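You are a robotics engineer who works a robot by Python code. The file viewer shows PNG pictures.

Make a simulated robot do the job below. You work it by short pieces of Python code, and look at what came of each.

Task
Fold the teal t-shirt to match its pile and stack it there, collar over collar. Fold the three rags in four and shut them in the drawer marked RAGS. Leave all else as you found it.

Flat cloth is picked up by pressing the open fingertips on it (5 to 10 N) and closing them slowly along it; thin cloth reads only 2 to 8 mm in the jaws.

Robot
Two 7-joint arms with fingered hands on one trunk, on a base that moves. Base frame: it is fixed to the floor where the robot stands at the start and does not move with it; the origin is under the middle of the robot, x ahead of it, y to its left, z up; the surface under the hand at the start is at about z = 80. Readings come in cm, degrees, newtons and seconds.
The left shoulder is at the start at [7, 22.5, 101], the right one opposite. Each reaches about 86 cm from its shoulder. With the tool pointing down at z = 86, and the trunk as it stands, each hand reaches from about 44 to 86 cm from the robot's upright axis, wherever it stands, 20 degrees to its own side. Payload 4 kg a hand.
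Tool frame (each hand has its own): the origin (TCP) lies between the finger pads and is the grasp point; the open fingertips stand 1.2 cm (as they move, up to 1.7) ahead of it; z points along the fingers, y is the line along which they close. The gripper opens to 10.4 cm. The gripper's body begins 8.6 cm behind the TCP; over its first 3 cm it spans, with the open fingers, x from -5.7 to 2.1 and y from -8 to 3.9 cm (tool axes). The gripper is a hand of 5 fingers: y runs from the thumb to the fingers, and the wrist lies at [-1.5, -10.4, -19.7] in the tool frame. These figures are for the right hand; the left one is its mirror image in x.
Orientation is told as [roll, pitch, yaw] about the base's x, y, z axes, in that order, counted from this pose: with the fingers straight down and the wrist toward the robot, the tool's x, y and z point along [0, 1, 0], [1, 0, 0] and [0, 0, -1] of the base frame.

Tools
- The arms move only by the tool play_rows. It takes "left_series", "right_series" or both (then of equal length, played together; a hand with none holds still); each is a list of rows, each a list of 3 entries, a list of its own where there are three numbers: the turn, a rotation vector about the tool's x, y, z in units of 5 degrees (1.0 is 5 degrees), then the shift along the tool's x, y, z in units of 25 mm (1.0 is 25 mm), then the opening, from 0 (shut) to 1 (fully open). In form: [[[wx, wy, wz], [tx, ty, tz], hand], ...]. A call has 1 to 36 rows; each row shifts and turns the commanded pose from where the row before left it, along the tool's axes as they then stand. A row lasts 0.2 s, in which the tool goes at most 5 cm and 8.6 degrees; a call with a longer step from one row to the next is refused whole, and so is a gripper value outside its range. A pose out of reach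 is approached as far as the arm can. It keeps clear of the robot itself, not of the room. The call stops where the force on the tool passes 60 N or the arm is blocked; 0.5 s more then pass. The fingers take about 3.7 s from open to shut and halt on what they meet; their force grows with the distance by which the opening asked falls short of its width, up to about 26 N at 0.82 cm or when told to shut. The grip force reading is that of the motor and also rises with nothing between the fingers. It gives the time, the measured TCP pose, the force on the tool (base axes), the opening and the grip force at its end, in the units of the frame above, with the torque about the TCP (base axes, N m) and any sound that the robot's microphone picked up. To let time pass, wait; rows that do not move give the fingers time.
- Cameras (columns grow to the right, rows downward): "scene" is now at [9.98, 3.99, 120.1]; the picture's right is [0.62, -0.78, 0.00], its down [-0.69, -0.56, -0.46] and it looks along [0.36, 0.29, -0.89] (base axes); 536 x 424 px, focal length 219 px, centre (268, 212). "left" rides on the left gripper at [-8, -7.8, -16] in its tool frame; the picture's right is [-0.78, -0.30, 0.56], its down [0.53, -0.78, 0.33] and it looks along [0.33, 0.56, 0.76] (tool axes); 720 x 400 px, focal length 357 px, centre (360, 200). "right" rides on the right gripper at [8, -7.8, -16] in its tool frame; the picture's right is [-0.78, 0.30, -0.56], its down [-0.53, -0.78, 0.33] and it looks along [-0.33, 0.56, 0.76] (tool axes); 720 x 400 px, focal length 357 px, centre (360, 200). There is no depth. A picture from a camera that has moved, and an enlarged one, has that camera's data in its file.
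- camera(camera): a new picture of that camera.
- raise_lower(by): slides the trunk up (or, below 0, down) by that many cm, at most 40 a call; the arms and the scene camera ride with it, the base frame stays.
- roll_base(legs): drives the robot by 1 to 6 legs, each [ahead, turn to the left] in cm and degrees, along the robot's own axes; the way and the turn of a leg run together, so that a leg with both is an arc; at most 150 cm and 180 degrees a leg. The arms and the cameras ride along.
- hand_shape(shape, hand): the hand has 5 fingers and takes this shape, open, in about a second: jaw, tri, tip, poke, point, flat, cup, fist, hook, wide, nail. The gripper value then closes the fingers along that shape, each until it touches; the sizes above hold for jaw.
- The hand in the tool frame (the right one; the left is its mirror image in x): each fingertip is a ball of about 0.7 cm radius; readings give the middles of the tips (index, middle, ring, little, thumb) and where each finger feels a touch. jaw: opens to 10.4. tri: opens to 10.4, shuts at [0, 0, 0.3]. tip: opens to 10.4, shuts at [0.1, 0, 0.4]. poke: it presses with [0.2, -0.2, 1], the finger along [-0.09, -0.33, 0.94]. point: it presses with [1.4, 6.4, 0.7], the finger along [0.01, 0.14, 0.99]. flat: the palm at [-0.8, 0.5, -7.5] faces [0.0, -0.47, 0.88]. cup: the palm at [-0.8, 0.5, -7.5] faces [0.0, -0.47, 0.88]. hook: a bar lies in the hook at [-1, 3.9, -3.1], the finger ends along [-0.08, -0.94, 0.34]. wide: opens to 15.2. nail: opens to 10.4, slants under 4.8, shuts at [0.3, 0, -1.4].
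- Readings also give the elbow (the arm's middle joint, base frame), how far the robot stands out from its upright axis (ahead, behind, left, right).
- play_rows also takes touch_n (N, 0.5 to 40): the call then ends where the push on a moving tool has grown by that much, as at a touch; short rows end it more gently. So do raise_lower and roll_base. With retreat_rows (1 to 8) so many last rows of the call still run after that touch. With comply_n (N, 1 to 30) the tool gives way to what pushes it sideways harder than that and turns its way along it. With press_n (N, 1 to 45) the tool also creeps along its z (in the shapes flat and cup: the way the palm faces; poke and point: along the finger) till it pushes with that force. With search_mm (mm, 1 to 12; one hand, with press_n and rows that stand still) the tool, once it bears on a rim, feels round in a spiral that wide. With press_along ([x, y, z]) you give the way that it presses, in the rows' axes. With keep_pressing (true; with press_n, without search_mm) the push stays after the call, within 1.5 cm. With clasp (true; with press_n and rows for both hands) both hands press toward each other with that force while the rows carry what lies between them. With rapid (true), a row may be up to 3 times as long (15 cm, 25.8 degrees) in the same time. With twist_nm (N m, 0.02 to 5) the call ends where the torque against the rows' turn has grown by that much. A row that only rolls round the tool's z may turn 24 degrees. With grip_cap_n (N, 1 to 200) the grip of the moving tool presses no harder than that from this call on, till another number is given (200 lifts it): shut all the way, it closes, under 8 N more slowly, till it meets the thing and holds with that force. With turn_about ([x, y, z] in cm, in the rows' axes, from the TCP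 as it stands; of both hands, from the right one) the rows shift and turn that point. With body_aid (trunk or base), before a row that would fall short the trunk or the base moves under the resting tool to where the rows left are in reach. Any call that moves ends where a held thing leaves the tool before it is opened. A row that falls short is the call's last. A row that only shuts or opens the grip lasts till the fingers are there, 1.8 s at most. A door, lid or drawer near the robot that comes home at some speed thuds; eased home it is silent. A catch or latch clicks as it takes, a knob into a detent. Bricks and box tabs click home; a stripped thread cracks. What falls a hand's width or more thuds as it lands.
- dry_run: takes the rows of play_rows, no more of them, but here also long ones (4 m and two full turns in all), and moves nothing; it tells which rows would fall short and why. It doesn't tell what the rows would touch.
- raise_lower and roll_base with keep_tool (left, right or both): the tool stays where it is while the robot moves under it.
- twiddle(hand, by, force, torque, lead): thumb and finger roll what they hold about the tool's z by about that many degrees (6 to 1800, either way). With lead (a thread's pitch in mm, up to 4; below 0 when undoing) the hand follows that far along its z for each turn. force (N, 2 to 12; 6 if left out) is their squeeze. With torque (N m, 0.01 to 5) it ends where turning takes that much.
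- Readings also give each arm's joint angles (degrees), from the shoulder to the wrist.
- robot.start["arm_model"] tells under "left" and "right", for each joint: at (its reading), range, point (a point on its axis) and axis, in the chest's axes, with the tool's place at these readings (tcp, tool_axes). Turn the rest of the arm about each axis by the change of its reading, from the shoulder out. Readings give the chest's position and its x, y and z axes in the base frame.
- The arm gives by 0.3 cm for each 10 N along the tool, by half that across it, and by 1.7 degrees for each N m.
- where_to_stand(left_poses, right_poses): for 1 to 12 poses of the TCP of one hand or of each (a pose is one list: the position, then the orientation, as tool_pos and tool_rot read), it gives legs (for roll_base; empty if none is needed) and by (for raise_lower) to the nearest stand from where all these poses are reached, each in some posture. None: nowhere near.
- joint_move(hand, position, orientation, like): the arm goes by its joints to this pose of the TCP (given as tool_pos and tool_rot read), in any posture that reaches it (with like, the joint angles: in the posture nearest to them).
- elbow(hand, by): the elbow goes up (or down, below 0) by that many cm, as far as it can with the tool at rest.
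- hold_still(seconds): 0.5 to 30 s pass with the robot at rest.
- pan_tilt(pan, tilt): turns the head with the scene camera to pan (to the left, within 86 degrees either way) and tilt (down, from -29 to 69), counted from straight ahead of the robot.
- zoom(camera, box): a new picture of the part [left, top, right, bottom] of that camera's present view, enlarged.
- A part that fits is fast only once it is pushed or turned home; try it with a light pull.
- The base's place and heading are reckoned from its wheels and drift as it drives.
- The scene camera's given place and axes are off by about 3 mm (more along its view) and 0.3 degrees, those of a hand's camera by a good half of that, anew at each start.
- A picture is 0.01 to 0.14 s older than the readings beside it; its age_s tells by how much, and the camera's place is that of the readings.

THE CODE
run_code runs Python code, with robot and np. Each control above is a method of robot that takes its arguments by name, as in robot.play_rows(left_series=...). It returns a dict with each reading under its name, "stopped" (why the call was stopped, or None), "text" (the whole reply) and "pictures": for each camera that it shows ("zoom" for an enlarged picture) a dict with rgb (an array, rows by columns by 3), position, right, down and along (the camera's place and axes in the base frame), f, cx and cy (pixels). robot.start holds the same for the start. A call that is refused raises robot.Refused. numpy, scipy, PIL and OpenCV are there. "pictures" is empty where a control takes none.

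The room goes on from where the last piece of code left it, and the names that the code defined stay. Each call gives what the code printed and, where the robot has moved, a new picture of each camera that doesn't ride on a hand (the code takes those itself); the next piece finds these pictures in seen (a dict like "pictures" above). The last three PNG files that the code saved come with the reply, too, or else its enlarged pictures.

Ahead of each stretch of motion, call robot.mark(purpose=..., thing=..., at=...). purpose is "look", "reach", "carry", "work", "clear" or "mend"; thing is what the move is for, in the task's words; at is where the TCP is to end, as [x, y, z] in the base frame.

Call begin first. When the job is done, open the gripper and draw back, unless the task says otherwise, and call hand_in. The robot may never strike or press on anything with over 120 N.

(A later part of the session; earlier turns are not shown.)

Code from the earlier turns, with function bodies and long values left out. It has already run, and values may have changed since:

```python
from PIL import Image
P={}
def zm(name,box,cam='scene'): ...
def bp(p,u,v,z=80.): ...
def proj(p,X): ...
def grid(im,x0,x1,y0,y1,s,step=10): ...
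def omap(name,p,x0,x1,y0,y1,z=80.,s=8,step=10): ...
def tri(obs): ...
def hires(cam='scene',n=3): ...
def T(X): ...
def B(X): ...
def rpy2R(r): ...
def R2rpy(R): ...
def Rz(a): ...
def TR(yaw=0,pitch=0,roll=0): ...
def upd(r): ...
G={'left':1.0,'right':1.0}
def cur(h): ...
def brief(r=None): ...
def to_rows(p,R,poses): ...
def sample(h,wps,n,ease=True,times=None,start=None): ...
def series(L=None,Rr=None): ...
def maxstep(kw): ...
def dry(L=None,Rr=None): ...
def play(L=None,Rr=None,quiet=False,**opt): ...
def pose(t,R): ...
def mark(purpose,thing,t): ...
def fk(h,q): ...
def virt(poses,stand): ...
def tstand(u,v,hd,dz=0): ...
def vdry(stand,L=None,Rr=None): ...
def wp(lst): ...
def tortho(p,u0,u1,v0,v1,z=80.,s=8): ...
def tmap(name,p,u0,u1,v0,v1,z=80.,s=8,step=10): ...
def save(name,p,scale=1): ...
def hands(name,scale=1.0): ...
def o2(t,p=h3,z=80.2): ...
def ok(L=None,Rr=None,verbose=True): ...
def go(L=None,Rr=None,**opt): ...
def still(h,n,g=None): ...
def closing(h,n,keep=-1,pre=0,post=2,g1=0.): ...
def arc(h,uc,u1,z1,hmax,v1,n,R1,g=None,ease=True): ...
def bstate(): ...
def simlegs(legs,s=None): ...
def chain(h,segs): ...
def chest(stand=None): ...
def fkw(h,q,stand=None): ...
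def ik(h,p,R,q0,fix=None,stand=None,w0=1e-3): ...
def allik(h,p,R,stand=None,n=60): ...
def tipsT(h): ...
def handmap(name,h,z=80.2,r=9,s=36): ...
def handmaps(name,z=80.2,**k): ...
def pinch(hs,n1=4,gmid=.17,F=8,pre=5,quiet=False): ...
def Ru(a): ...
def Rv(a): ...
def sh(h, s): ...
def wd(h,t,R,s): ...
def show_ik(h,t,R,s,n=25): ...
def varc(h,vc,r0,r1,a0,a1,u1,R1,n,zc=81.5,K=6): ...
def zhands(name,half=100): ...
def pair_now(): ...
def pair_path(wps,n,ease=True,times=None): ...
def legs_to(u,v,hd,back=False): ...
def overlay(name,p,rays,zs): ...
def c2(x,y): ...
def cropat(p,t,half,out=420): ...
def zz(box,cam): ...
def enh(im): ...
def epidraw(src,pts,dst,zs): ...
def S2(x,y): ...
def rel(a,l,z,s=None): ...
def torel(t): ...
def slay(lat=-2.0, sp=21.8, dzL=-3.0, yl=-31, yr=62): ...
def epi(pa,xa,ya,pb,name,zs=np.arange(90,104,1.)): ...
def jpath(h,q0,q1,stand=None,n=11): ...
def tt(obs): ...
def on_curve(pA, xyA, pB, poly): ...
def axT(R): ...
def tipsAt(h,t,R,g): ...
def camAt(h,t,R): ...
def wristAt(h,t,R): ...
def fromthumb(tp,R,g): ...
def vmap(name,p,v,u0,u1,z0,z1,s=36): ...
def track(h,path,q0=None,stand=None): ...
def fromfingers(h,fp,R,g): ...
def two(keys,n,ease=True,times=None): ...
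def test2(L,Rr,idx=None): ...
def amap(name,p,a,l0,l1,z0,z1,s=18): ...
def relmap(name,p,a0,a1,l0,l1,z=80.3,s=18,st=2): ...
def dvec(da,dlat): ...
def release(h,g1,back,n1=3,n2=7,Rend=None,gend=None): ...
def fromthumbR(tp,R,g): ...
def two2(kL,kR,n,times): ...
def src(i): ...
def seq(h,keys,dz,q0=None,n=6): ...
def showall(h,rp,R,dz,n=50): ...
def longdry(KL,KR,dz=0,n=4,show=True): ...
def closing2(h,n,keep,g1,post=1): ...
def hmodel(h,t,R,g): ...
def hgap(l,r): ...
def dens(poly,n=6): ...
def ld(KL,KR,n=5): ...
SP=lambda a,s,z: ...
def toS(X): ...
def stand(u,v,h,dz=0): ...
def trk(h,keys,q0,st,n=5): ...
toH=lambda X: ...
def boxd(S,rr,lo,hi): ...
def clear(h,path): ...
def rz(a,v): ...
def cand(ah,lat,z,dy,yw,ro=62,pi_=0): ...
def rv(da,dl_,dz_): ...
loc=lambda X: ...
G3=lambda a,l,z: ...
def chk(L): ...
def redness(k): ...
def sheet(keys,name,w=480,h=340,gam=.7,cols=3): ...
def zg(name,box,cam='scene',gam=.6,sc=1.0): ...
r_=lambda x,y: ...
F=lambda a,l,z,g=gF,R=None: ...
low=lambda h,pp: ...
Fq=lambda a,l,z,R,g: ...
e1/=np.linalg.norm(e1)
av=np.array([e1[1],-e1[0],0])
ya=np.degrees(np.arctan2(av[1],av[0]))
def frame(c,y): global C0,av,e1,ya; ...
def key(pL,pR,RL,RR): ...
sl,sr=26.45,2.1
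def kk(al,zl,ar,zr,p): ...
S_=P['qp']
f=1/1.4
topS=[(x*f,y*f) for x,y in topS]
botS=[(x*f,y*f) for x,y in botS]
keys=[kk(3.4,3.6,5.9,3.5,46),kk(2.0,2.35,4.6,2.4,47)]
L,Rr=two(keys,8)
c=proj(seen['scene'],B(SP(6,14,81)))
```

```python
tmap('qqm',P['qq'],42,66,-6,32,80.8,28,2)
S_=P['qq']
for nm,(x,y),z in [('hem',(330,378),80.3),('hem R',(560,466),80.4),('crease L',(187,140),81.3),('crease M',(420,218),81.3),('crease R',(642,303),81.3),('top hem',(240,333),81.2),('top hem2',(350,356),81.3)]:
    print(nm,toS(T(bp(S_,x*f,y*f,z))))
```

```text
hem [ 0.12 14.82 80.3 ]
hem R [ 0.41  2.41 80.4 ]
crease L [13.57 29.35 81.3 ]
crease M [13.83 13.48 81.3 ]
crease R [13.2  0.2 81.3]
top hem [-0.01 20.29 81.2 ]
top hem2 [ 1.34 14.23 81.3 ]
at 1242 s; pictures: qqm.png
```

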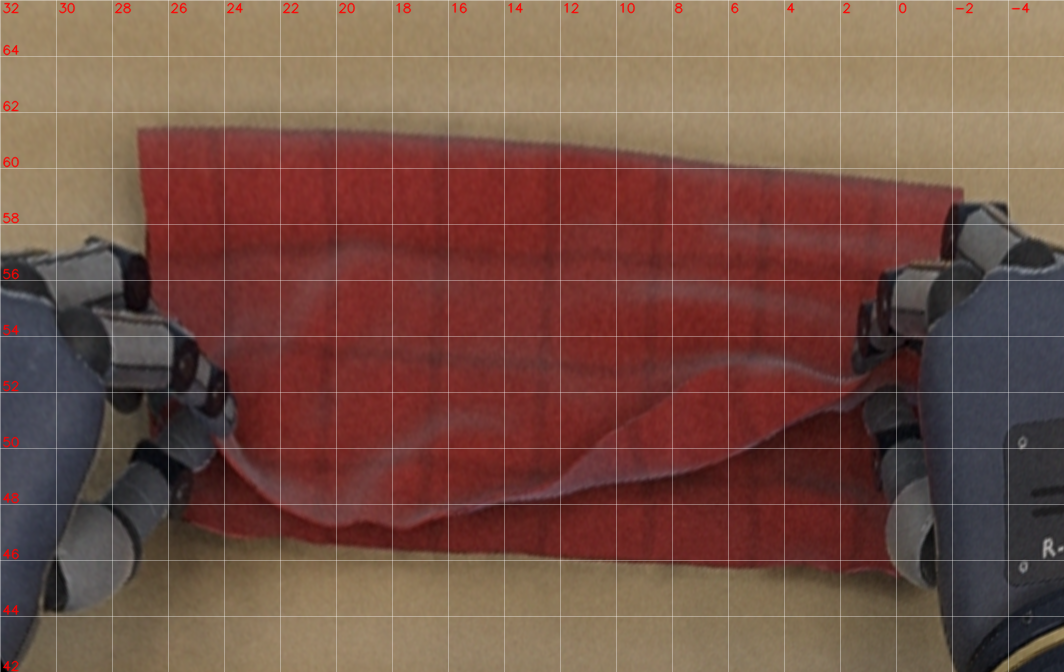

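```python
FF=lambda h,a,s,z,R,g:(fromfingers(h,SP(a,s,z),R,g),R,g)
print([toS(t).round(1).tolist() for t in tipsT('right')])
Ra,Rb=TR(ya+8,28,4),TR(ya+8,-4,0)
Rr=chain('right',[([FF('right',5.8,2.0,83.0,Ra,.2)],6),([FF('right',7.8,4.2,82.0,Rb,.32)],7),([FF('right',6.5,4.3,81.55,Rb,.32),FF('right',2.5,3.0,81.45,Rb,.32),FF('right',-1.0,1.6,81.35,Rb,.32)],10),([(SP(-3,1,86),TR(ya+14,0,0),.36)],5)])
print(test2(None,Rr),low('right',Rr),[round(float(tipsAt('right',T(p),R,g)[4,2]),1) for p,R,g in Rr][:14])
mark('work','red rag',SP(-3,1,86))
r=go(None,Rr)
c=proj(seen['scene'],B(SP(6,14,81))); pz=zg('qr',[int(c[0]-75),int(c[1]-60),int(c[0]+75),int(c[1]+58)],gam=.9,sc=1.4)
zg('qr_l',[280,0,720,400],'left',gam=.75); zg('qr_r',[0,0,440,400],'right',gam=.75)
```

```text
[[5.5, 3.0, 82.9], [5.8, 1.2, 82.8], [5.6, -0.5, 82.4], [5.0, -2.2, 83.4], [4.4, 2.2, 82.1]]
right [[73, 43, -96, 120, 14, -72, 92], [80, 35, -92, 108, 48, -76, 77], [79, 41, -94, 122, 44, -80, 84], [83, 46, -92, 128, 45, -79, 79]] elb z [103, 105, 105, 107] maxerr 0.0
True 80.6 [81.6, 81.5, 81.5, 81.4, 81.4, 81.4, 81.5, 81.6, 81.8, 81.9, 82.1, 82.3, 82.5, 82.1]
t 1248.2 stopped None base [-8.15, 6.09, 24.2] chest z 110.45
  left T [49.13 24.69 82.36] rot [ -6.1 -47.4 -23.3] F [1.7, 1.3, 0.5] w 0.19 ff 16.5 elb [ 5. 54. 87.] q [11, 44, -33, 114, 1, -14, 46]
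  right T [42.61 -0.5  85.91] rot [-0.4 -0.1 10.6] F [-0.6, 0.1, 0.3] w 3.68 ff 0.1 elb [ 28. -34. 108.] q [84, 46, -94, 128, 45, -78, 80]
  > right joints allow a turn about the tool's z of: [100.0, -230.0]
at 1248 s; pictures: scene, qr.png, qr_l.png, qr_r.png
```

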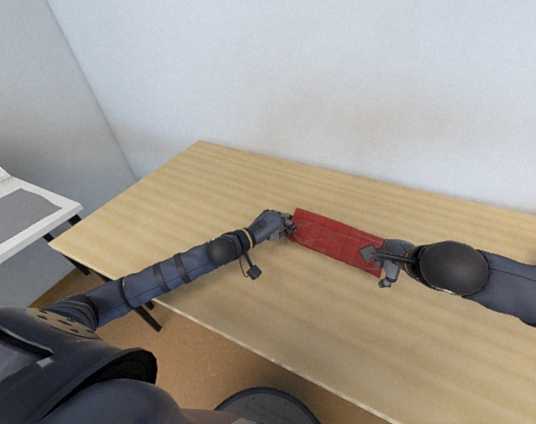

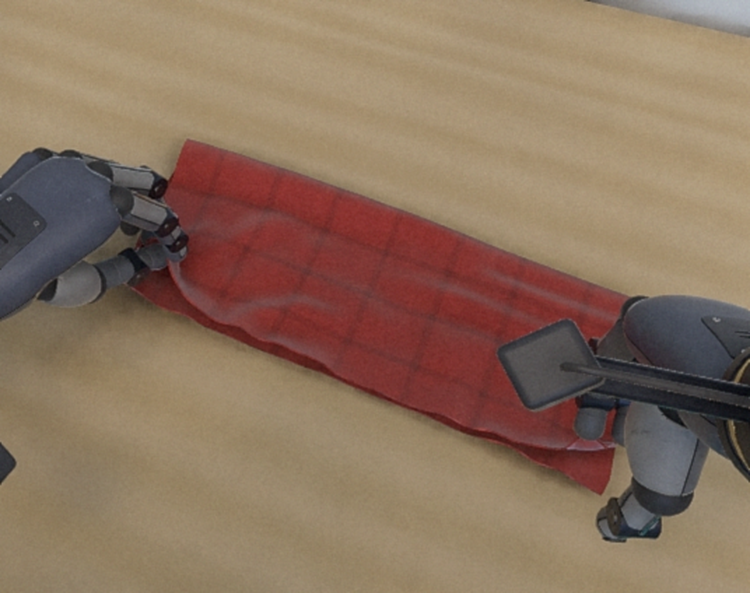

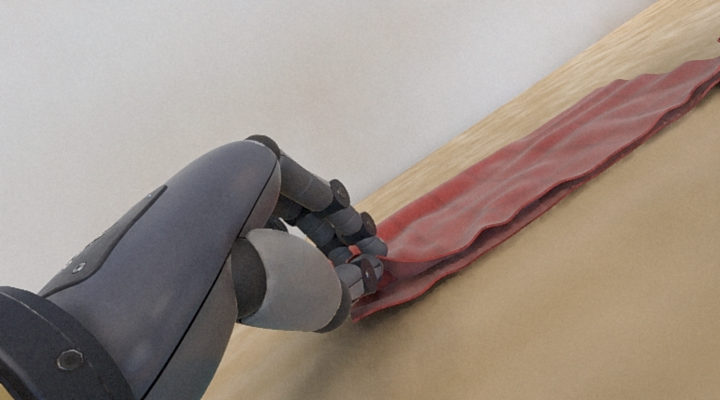

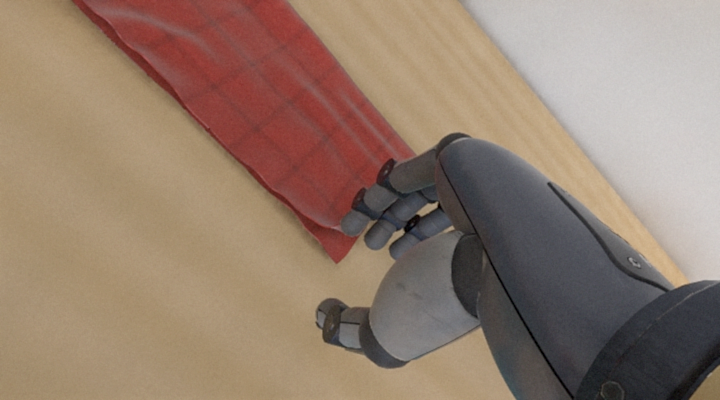

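```python
zg('qs_r',[150,190,240,275],'right',gam=.65); zg('qs_s',[360,250,400,285],gam=.65); zg('qs_l',[660,20,720,120],'left',gam=.65)
```

```text
at 1248 s; pictures: qs_r.png, qs_s.png, qs_l.png
```

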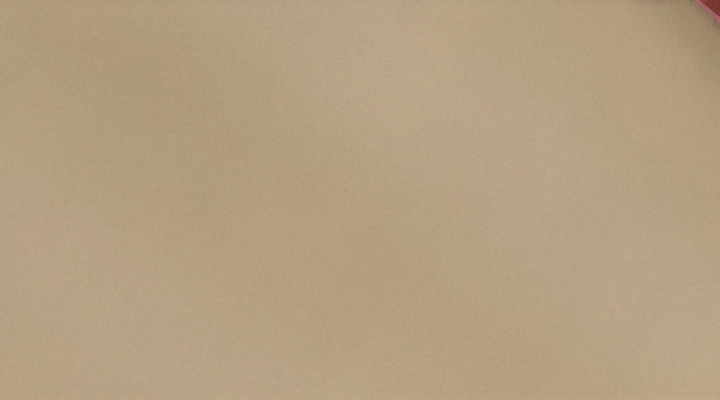

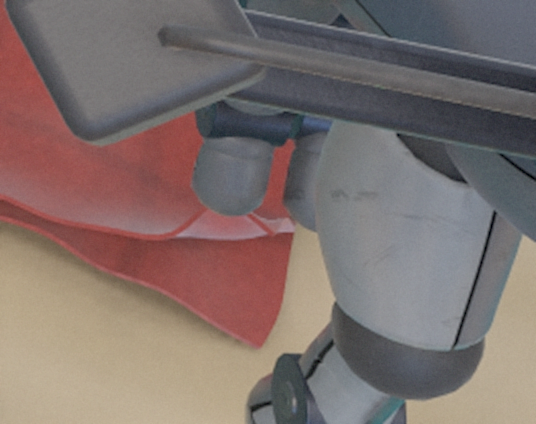

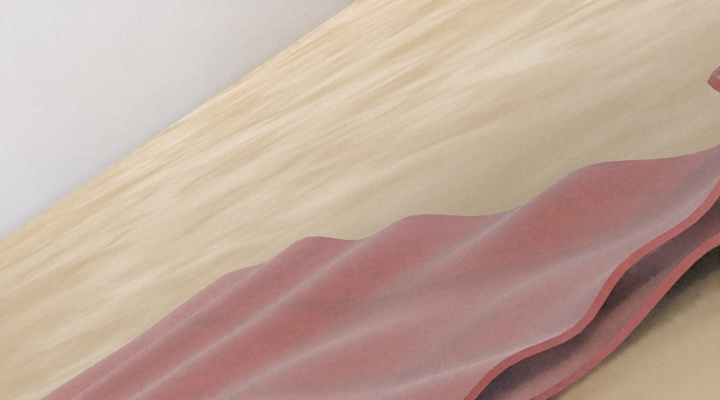

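```python
p=robot.camera(camera='right')['pictures']['right']; c=proj(p,B(SP(2.5,1.5,81))); print(c)
zg('qs_r',[int(c[0]-54),int(c[1]-30),int(c[0]+54),int(c[1]+30)],'right',gam=.65,sc=1.5)
```

```text
[347.49 215.69]
at 1248 s; pictures: qs_r.png
```

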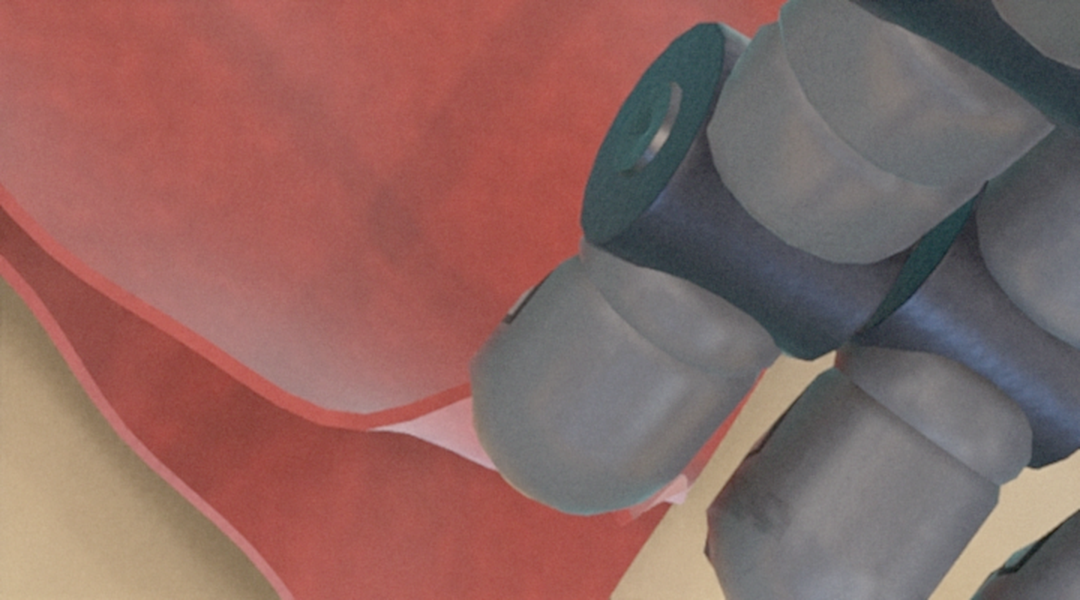

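```python
S_,R_=P['qs_s'],P['qs_r']
for nm,obs in [('left end',[(S_,170,238),(R_,365/1.5,428/1.5)]),('right end',[(S_,293,229),(R_,690/1.5,495/1.5)]),('edge on fold',[(S_,276,233),(R_,625/1.5,520/1.5)])]:
    X=tt(obs); print(nm,toS(X[0]),np.round(X[1],0).tolist())
print(toS(T(bp(S_,261,347,80.4))))
```

```text
left end [-1.63  2.96 84.44] [[8.0, -0.0], [-18.0, -6.0]]
right end [-0.09  0.87 84.19] [[1.0, -1.0], [-4.0, 1.0]]
edge on fold [-1.23  1.42 85.22] [[-1.0, 0.0], [1.0, -0.0]]
[-0.35  0.21 80.4 ]
at 1248 s; pictures: none, as the robot has not moved
```

```python
Rb=TR(ya+8,-6,-6)
Rr=chain('right',[([FF('right',3.5,1.0,85.3,Rb,.34),FF('right',5.4,1.0,82.8,Rb,.34),FF('right',5.2,1.0,81.45,Rb,.34)],10),([FF('right',2.5,0.8,81.3,Rb,.34),FF('right',-1.0,0.4,81.2,Rb,.34)],9),([(SP(-3.5,1.5,84.5),Rb,.36)],3)])
print(test2(None,Rr),low('right',Rr))
r=go(None,Rr,quiet=True)
L=release('left',.2,[-3.0*av+3.2*e1+[0,0,.1],1*av+4*e1+[0,0,5]],5,12,Rend=TR(ya-50,30,2),gend=.34)
Rr=sample('right',[(SP(3,8,89),TR(ya+28,0,0),.42),(SP(10,17,88),TR(ya+42,0,0),.5)],17)
print(test2(L,Rr),min(hgap((T(a[0]),a[1],a[2]),(T(b[0]),b[1],b[2]))[0] for a,b in zip(L,Rr)))
mark('reach','red rag',SP(12,26,82))
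r=go(L,Rr)
c=proj(seen['scene'],B(SP(6,14,81))); pz=zg('qt',[int(c[0]-75),int(c[1]-60),int(c[0]+75),int(c[1]+58)],gam=.9,sc=1.4)
hands('qt_h')
```

```text
right [[87, 38, -93, 114, 54, -83, 75], [83, 38, -96, 113, 49, -80, 76], [82, 40, -97, 120, 47, -83, 81], [85, 38, -95, 123, 51, -87, 83]] elb z [108, 106, 106, 107] maxerr 0.0
True 80.4
left [[12, 44, -34, 114, 2, -14, 46], [11, 58, -35, 116, 7, -7, 49], [55, 72, -79, 112, 13, 3, 57], [102, 67, -124, 106, -3, 15, 82]] elb z [86, 92, 103, 112] maxerr 0.04
right [[87, 38, -92, 118, 54, -79, 72], [87, 35, -90, 109, 57, -68, 58], [87, 26, -89, 94, 63, -61, 44], [86, 19, -89, 82, 67, -57, 33]] elb z [109, 109, 108, 108] maxerr 0.0
True 13.4
t 1257.0 stopped None base [-8.16, 6.09, 24.2] chest z 110.01
  left T [48.01 31.79 87.98] rot [  2.1 -30.  -53.1] F [-0.4, -1.5, -1.1] w 3.35 ff 0.1 elb [ 13.  62. 113.] q [108, 66, -131, 107, 6, 15, 75]
  right T [56.54 14.88 87.98] rot [-0.4 -0.1 38.8] F [1.1, 1.3, -0.1] w 5.07 ff 0.1 elb [ 35. -20. 108.] q [86, 19, -89, 82, 67, -57, 33]
  > left joints allow a turn about the tool's z of: [360.0, -170.0]
  > right joints allow a turn about the tool's z of: [110.0, -80.0]
at 1257 s; pictures: scene, qt.png, qt_h.png
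```

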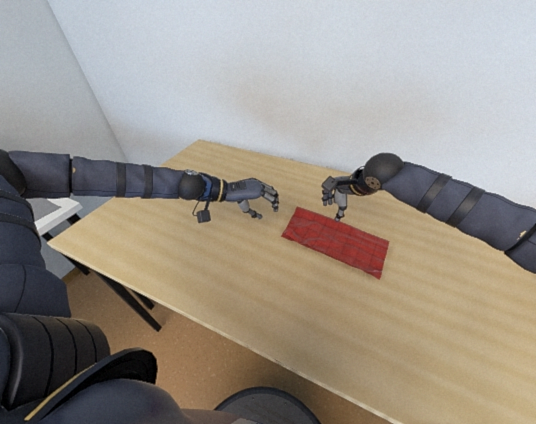

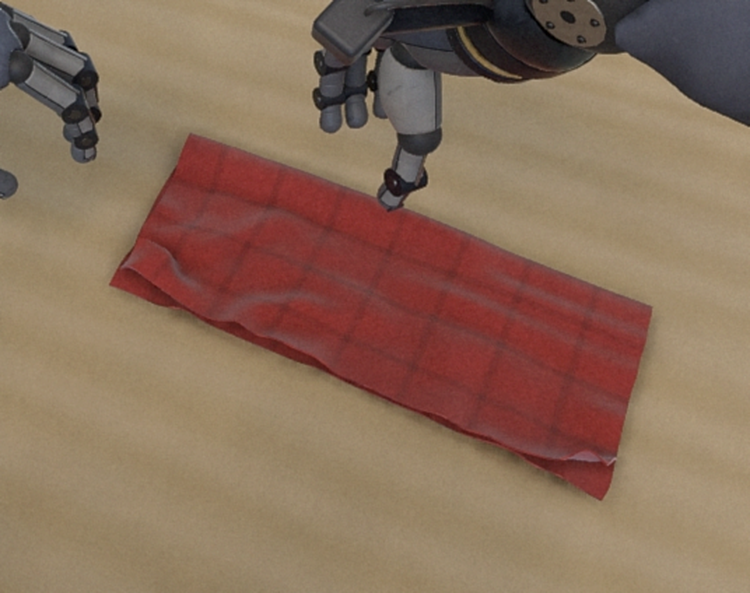

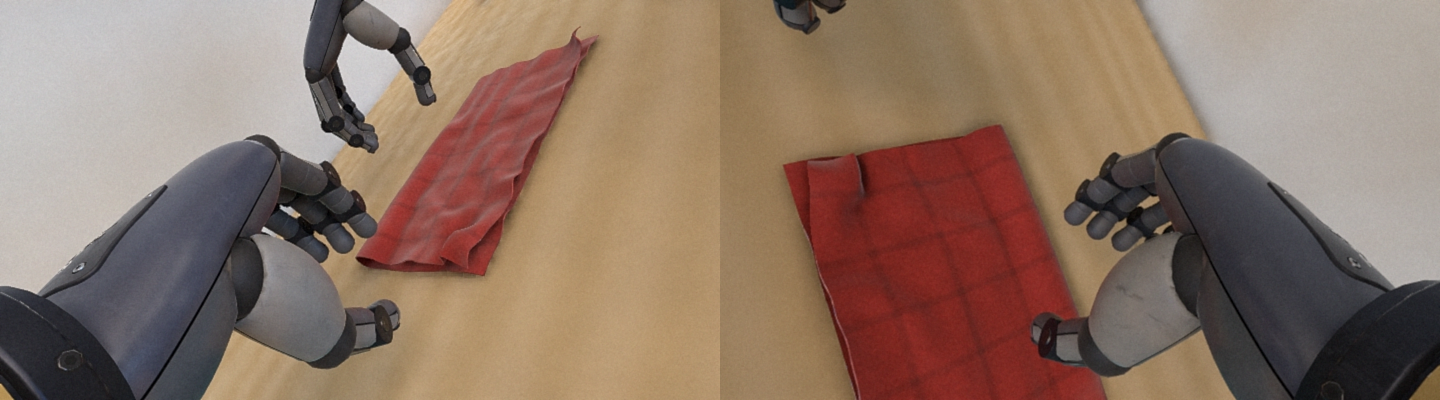

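```python
import inspect
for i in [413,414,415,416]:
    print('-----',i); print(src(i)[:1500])
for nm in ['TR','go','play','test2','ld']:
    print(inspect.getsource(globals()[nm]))
brief()
p=robot.camera(camera='scene')['pictures']['scene']
c=proj(p,B(SP(7,14,80))); pz=zm('a1s',[int(c[0]-75),int(c[1]-55),int(c[0]+75),int(c[1]+55)])
hands('a1h')
tmap('a1m',pz,38,68,-8,34,80.5,22,2)
```

```text
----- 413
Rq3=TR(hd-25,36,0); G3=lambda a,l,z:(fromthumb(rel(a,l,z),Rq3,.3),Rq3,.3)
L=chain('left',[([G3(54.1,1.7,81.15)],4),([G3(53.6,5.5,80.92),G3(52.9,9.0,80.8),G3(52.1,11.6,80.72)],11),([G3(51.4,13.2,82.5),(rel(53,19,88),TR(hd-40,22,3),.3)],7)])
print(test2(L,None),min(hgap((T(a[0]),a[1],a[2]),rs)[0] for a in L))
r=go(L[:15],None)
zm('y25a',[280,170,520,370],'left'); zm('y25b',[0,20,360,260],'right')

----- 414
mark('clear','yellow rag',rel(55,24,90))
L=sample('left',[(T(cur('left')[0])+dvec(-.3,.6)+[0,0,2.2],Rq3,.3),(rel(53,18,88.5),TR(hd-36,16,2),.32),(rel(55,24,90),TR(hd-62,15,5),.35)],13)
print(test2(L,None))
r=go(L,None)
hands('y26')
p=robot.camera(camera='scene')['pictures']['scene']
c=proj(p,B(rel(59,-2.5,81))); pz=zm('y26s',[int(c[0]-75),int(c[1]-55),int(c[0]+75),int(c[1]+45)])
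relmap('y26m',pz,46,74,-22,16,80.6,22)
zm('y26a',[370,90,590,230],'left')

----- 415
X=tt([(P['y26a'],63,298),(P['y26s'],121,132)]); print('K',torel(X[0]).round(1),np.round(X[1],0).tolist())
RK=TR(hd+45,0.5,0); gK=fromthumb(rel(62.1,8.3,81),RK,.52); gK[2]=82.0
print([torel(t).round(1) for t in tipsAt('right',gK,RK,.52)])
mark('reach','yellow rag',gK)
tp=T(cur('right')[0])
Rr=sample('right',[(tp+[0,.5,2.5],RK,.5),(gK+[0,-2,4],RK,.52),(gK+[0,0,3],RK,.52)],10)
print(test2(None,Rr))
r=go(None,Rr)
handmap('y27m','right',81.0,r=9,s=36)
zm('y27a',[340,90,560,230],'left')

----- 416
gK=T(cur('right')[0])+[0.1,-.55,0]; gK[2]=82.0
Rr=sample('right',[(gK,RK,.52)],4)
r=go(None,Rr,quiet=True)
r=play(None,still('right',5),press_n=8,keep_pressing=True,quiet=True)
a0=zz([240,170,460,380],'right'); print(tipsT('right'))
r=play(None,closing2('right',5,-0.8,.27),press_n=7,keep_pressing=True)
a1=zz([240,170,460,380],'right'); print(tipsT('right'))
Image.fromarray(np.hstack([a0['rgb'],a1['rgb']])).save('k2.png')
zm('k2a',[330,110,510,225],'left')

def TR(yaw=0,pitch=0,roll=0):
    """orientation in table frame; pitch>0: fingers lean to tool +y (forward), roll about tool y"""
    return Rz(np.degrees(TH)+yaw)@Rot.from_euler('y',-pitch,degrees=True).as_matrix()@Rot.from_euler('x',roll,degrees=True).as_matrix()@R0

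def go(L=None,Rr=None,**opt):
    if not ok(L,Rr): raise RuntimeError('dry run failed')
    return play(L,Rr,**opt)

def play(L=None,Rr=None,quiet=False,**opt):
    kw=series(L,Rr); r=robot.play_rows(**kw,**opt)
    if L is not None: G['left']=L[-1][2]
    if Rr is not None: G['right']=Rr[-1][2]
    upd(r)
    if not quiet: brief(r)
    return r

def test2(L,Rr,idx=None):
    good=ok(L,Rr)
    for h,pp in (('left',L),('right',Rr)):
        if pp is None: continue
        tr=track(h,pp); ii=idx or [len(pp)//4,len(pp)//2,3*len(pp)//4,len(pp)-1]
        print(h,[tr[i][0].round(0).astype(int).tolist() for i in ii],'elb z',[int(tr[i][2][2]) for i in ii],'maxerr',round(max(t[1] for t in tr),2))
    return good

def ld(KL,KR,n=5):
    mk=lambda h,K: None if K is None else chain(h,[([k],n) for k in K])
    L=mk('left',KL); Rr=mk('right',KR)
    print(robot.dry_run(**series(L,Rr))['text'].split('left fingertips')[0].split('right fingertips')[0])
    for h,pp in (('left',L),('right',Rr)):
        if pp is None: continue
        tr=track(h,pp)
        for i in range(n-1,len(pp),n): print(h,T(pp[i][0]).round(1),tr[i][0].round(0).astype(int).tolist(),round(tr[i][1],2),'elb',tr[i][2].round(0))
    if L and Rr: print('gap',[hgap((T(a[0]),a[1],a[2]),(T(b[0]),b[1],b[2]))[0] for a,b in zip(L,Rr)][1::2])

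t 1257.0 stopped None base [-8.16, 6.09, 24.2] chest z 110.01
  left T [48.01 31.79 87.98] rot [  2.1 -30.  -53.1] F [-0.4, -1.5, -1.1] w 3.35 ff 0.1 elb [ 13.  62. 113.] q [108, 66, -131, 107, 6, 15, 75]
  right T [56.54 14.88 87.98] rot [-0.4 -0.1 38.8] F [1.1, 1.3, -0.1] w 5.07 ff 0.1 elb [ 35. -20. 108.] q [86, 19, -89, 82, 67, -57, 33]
at 1257 s; pictures: a1s.png, a1h.png, a1m.png
```

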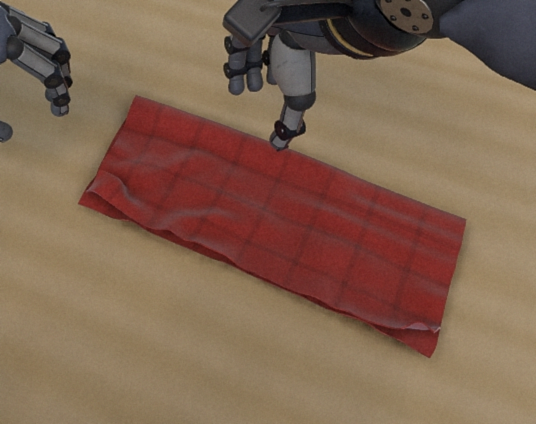

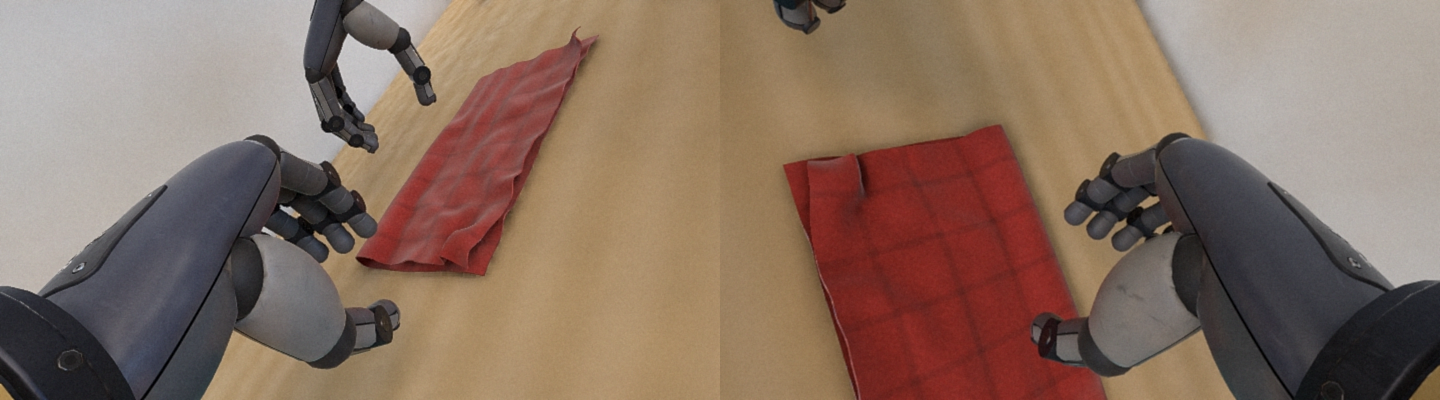

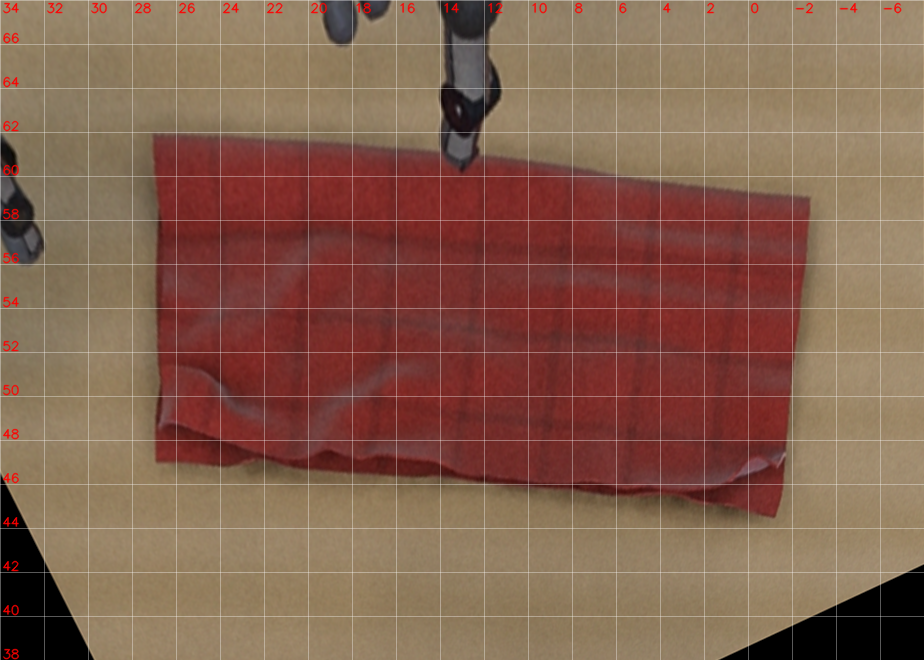

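```python
S_,A_,B_=P['a1s'],P['a1hL'],P['a1hR']
for nm,o in [('FL',[(S_,136,97),(A_,357,258),(B_,281,126)]),('NLb',[(S_,79,203),(A_,486,275),(B_,63,164)]),('NLt',[(S_,87,191),(A_,470,262),(B_,87,161)]),('NRb',[(S_,430,357),(A_,598,37)]),('NRt',[(S_,441,326),(A_,579,27)]),('FR',[(S_,465,219),(A_,481,77)])]:
    X=tt(o); print(nm,X[0].round(2),toS(X[0]),np.round(X[1],0).tolist())
zg('a1b',[30,110,330,300],'right',gam=.7,sc=1.3)
zg('a1a',[330,170,530,300],'left',gam=.7,sc=1.3)
zg('a1c',[520,10,640,90],'left',gam=.7,sc=1.0)
print(robot.start['arm_model']['left'].keys() if isinstance(robot.start['arm_model']['left'],dict) else None)
```

```text
FL [60.51 26.53 81.49] [13.27 28.94 81.49] [[1.0, 1.0], [2.0, 0.0], [2.0, -4.0]]
NLb [47.09 26.81 80.26] [-0.15 28.45 80.26] [[0.0, 2.0], [2.0, -2.0], [3.0, -5.0]]
NLt [48.02 26.42 81.05] [ 0.8  28.11 81.05] [[1.0, 2.0], [1.0, -1.0], [2.0, -5.0]]
NRb [44.97 -1.38 79.94] [-0.64  0.18 79.94] [[-0.0, 0.0], [-0.0, 0.0]]
NRt [46.15 -1.31 81.91] [ 0.53  0.32 81.91] [[-1.0, 3.0], [-3.0, -0.0]]
FR [58.42 -2.59 80.95] [12.86 -0.25 80.95] [[-0.0, 1.0], [-1.0, -0.0]]
dict_keys(['at', 'range', 'point', 'axis', 'slides', 'tcp', 'tool_axes'])
at 1257 s; pictures: a1b.png, a1a.png, a1c.png
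```

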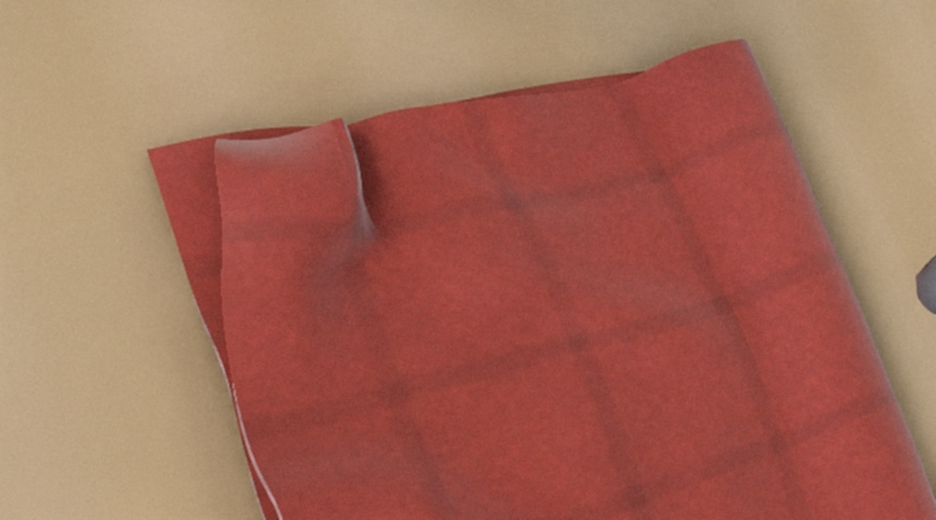

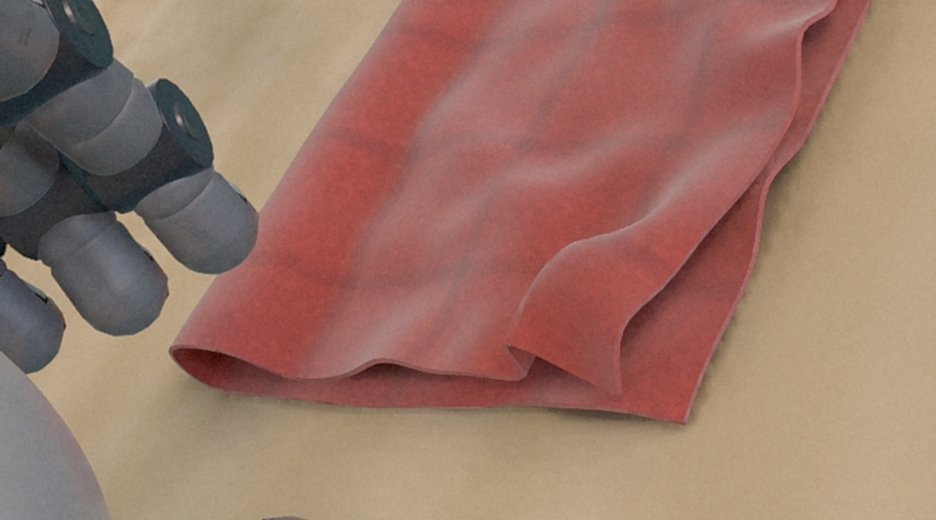

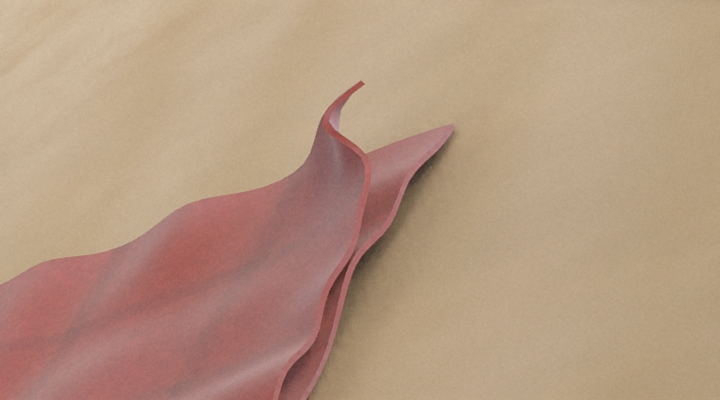

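```python
print(robot.start['arm_model']['left']['range'])
yd=-3.3
RK=TR(yd+51,0.5,0); gK=fromthumb(SP(10.5,25.6,81),RK,.52); gK[2]=82.0; print(gK,toS(gK),[toS(t) for t in tipsAt('right',gK,RK,.52)])
KL=[(SP(3,34,86.5),TR(yd-65,27,6),.36),(SP(2.5,31,86.5),TR(yd-100,33,17),.44),(SP(3,25,84.5),TR(yd-124,38,25),.46),
    (SP(3.2,21,87.7),TR(yd-106.5,28,25),0),(SP(3.6,15,91.2),TR(yd-92.5,13,24),0),(SP(3.6,8.6,89),TR(yd-88,0,22),0),(SP(3.6,5.4,85.8),TR(yd-86,-8,20),0),(SP(3.3,3.3,82.9),TR(yd-86,-36,14),0),(SP(0,0,83),TR(yd-95,0,8),.2)]
ld(KL,None,n=4)
```

```text
[[-66.0, 170.0], [-23.0, 147.0], [-147.0, 147.0], [2.0, 144.0], [-164.0, 164.0], [-115.0, 115.0], [-172.0, 172.0]]
[59.91 25.94 82.  ] [12.7  28.32 82.  ] [array([14.39, 31.36, 81.68]), array([15.72, 30.29, 81.63]), array([17.06, 29.33, 82.03]), array([18.15, 28.3 , 83.53]), array([10.5 , 25.6 , 81.72])]
left hand would fall short: row 25, 26, 27, 28, 29, 30, 31, 32, 33, 34, 35, 36 (row 25: the arm would meet the other arm; short by 1.1 cm and 2.0 degrees; the last pose is in reach with the trunk moved by 5.0 cm; with body_aid the robot looks for a place from which the rows are in reach)

left [50.6 32.2 86.5] [105, 57, -131, 92, 3, 32, 72] 0.0 elb [ 18.  60. 114.]
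left [49.9 29.2 86.5] [94, 47, -122, 72, 4, 65, 53] 0.01 elb [ 23.  56. 111.]
left [50.  23.2 84.5] [84, 30, -117, 50, 5, 87, 44] 0.01 elb [ 29.  48. 106.]
left [50.  19.2 87.7] [97, 41, -121, 83, 3, 49, 51] 0.01 elb [ 25.  53. 112.]
left [50.1 13.2 91.2] [117, 30, -134, 99, 2, 18, 70] 0.01 elb [ 26.  48. 122.]
left [49.7  6.8 89. ] [125, 6, -143, 96, 7, 11, 83] 0.0 elb [ 28.  35. 128.]
left [49.5  3.6 85.8] [125, -8, -147, 89, 0, 12, 100] 0.02 elb [ 28.  27. 127.]
left [49.1  1.5 82.9] [114, -23, -142, 64, -43, 48, 142] 0.02 elb [ 29.  19. 121.]
left [45.6 -1.6 83. ] [104, 3, -123, 81, -40, 29, 123] 0.0 elb [ 33.  33. 117.]
at 1257 s; pictures: scene
```

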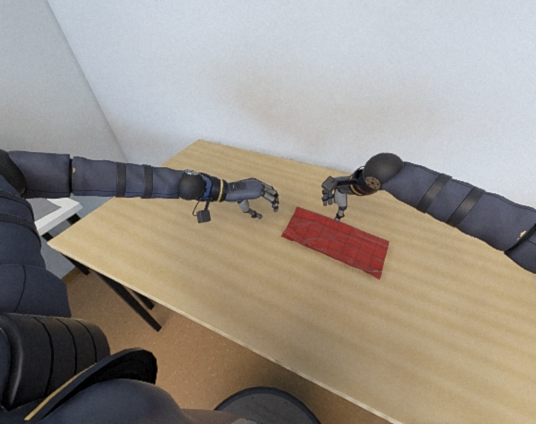

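```python
KR=[(gK,RK,.52),(SP(10.3,27,91.2),TR(yd+64,15,0),0),(SP(10.3,27,91.2),TR(yd+64,15,0),0),
    (SP(11,21,91.3),TR(yd+73.5,20,0),0),(SP(12.2,15,91.2),TR(yd+85.5,29,0),0),(SP(12.2,8.6,89),TR(yd+91,38,0),0),(SP(12.2,5.4,85.8),TR(yd+92,42,0),0),(SP(12.3,3.3,82.9),TR(yd+92,44,0),0),(SP(12.3,-2.6,84.2),TR(yd+92,44,0),.2)]
ld(KL,KR,n=4)
```

```text
every row is in reach

left [50.6 32.2 86.5] [105, 57, -131, 92, 3, 32, 72] 0.0 elb [ 18.  60. 114.]
left [49.9 29.2 86.5] [94, 47, -122, 72, 4, 65, 53] 0.01 elb [ 23.  56. 111.]
left [50.  23.2 84.5] [84, 30, -117, 50, 5, 87, 44] 0.01 elb [ 29.  48. 106.]
left [50.  19.2 87.7] [97, 41, -121, 83, 3, 49, 51] 0.01 elb [ 25.  53. 112.]
left [50.1 13.2 91.2] [117, 30, -134, 99, 2, 18, 70] 0.01 elb [ 26.  48. 122.]
left [49.7  6.8 89. ] [125, 6, -143, 96, 7, 11, 83] 0.0 elb [ 28.  35. 128.]
left [49.5  3.6 85.8] [125, -8, -147, 89, 0, 12, 100] 0.02 elb [ 28.  27. 127.]
left [49.1  1.5 82.9] [114, -23, -142, 64, -43, 48, 142] 0.02 elb [ 29.  19. 121.]
left [45.6 -1.6 83. ] [104, 3, -123, 81, -40, 29, 123] 0.0 elb [ 33.  33. 117.]
right [59.9 25.9 82. ] [80, -4, -88, 48, 74, -49, 10] 0.01 elb [ 35.  -7. 104.]
right [57.4 24.8 91.2] [82, 11, -81, 71, 78, -42, 3] 0.0 elb [ 35. -16. 106.]
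right [57.4 24.8 91.2] [82, 11, -81, 71, 78, -42, 3] 0.0 elb [ 35. -16. 106.]
right [57.8 18.7 91.3] [76, 20, -73, 74, 93, -43, -24] 0.01 elb [ 34. -21. 103.]
right [58.6 12.7 91.2] [67, 23, -59, 66, 113, -55, -57] 0.01 elb [ 32. -23.  99.]
right [58.3  6.3 89. ] [60, 27, -50, 60, 125, -66, -76] 0.0 elb [ 30. -25.  96.]
right [58.1  3.1 85.8] [56, 27, -46, 54, 129, -72, -85] 0.0 elb [ 29. -26.  94.]
right [58.1  1.  82.9] [54, 26, -45, 47, 131, -76, -92] 0.0 elb [ 29. -25.  93.]
right [57.7 -4.9 84.2] [55, 31, -43, 46, 133, -82, -93] 0.0 elb [ 28. -28.  94.]
gap [np.float64(8.3), np.float64(3.4), np.float64(3.5), np.float64(3.0), np.float64(2.4), np.float64(1.7), np.float64(1.9), np.float64(2.7), np.float64(3.1), np.float64(3.3), np.float64(3.1), np.float64(3.0), np.float64(3.0), np.float64(2.9), np.float64(3.2), np.float64(3.0), np.float64(4.5), np.float64(6.0)]
at 1257 s; pictures: scene
```

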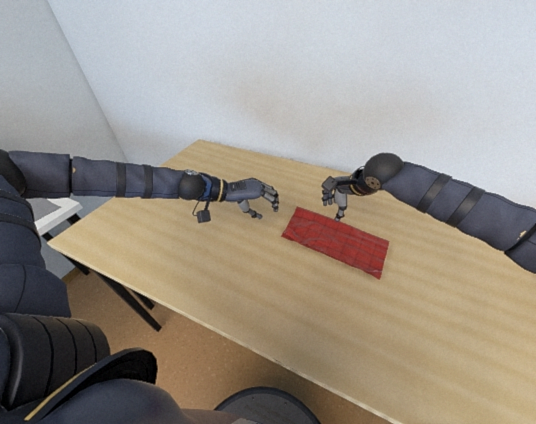

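```python
st=stand(-6.8,2.8,-75,0)
trk('left',[((-8,-48.5,95),TR(-180,5,13)),((-9,-48.5,84),TR(-180,12,13)),((-0.5,-48.5,69.8),TR(-180,-7,13)),((0,-48.5,85),TR(-180,-5,13))],[104,3,-123,81,-40,29,123],st)
mark('reach','red rag',gK)
tp=T(cur('right')[0])
Rr=sample('right',[(gK+[-.5,-2.5,5],RK,.52),(gK+[0,0,3],RK,.52)],9)
print(test2(None,Rr),min(hgap((T(cur('left')[0]),cur('left')[1],G['left']),(T(b[0]),b[1],b[2]))[0] for b in Rr))
r=go(None,Rr)
handmap('a2m','right',81.0,r=9,s=36)
zm('a2a',[280,150,520,310],'left')
```

```text
left [ -8.  -48.5  95. ] [114, 8, -115, 87, -38, 33, 123] err 0.0 elb [ 27. -27. 123.] wr [  4. -46. 114.]
  left [ -9.  -48.5  84. ] [97, 9, -115, 86, -41, 22, 114] err 0.0 elb [ 29. -29. 113.] wr [  5. -46. 101.]
  left [ -0.5 -48.5  69.8] [93, 3, -133, 79, -48, 20, 116] err 0.0 elb [ 25. -30. 111.] wr [  7. -46.  90.]
  left [  0.  -48.5  85. ] [110, 10, -126, 90, -43, 29, 119] err 0.0 elb [ 29. -27. 120.] wr [  9. -46. 105.]
right [[86, 12, -88, 73, 70, -56, 26], [85, 6, -87, 64, 73, -54, 19], [84, 0, -87, 55, 75, -53, 13], [83, -4, -87, 50, 75, -51, 11]] elb z [107, 107, 106, 105] maxerr 0.01
True 4.5
t 1259.1 stopped None base [-8.15, 6.09, 24.2] chest z 110.01
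  left T [47.99 31.76 87.99] rot [  2.1 -30.  -53.1] F [-0.6, -0.5, -1.2] w 3.35 ff 0.2 elb [ 13.  62. 113.] q [108, 66, -131, 107, 6, 15, 75]
  right T [59.86 25.96 85.01] rot [ 0.2 -0.3 48. ] F [1.0, 1.2, -0.3] w 5.25 ff 0.0 elb [ 35.  -7. 106.] q [82, -4, -85, 49, 75, -52, 10]
  > right joints allow a turn about the tool's z of: [60.0, -30.0]
at 1259 s; pictures: scene, a2m.png, a2a.png
```

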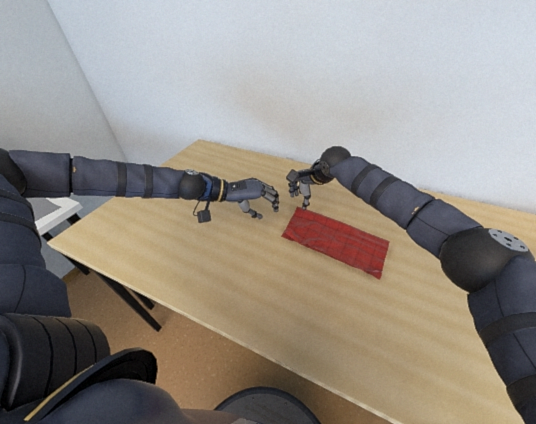

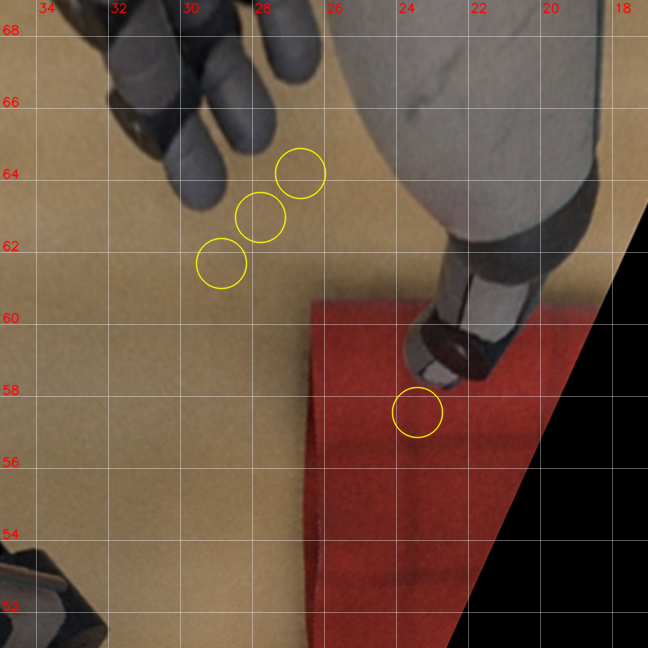

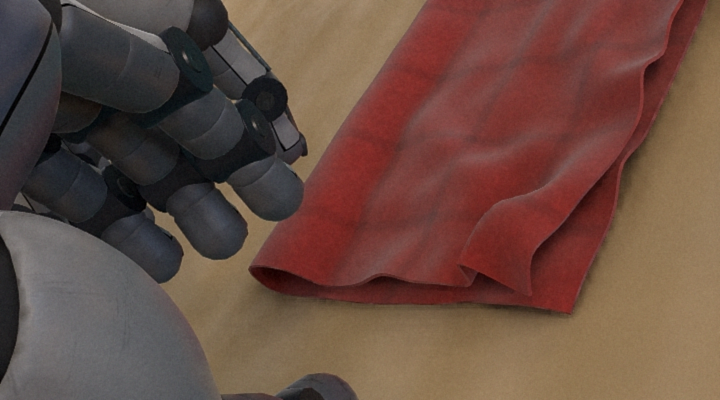

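```python
gK=T(cur('right')[0])+[0.1,-.05,0]; gK[2]=82.0
Rr=sample('right',[(gK,RK,.52)],4)
r=go(None,Rr,quiet=True)
r=play(None,still('right',5),press_n=8,keep_pressing=True,quiet=True)
a0=zz([240,170,460,380],'right'); print(tipsT('right'))
r=play(None,closing2('right',5,-0.8,.27),press_n=7,keep_pressing=True)
a1=zz([240,170,460,380],'right'); print(tipsT('right'))
Image.fromarray(np.hstack([a0['rgb'],a1['rgb']])).save('a3.png')
zm('a3a',[300,190,500,300],'left')
```

```text
[[61.82 28.83 80.9 ]
 [63.09 27.72 80.85]
 [64.3  26.61 81.19]
 [65.47 25.73 82.5 ]
 [57.6  23.39 80.9 ]]
t 1263.4 stopped None base [-8.15, 6.09, 24.2] chest z 109.99
  left T [47.94 31.77 88.07] rot [  2.2 -30.  -53.1] F [-0.4, -1.1, -0.7] w 3.35 ff 0.0 elb [ 13.  62. 113.] q [108, 66, -131, 107, 6, 15, 75]
  right T [59.23 25.1  81.17] rot [-0.1 -0.7 47.4] F [0.7, -1.3, 6.9] w 2.9 ff 11.4 elb [ 35.  -9. 104.] q [79, -2, -89, 52, 72, -48, 14]
  > right_still pressing with: 7
  > right joints allow a turn about the tool's z of: [60.0, -30.0]
[[59.89 26.71 80.81]
 [61.44 25.99 80.79]
 [62.48 24.52 81.13]
 [63.69 23.71 82.43]
 [57.98 23.77 80.95]]
at 1264 s; pictures: scene, a3.png, a3a.png
```

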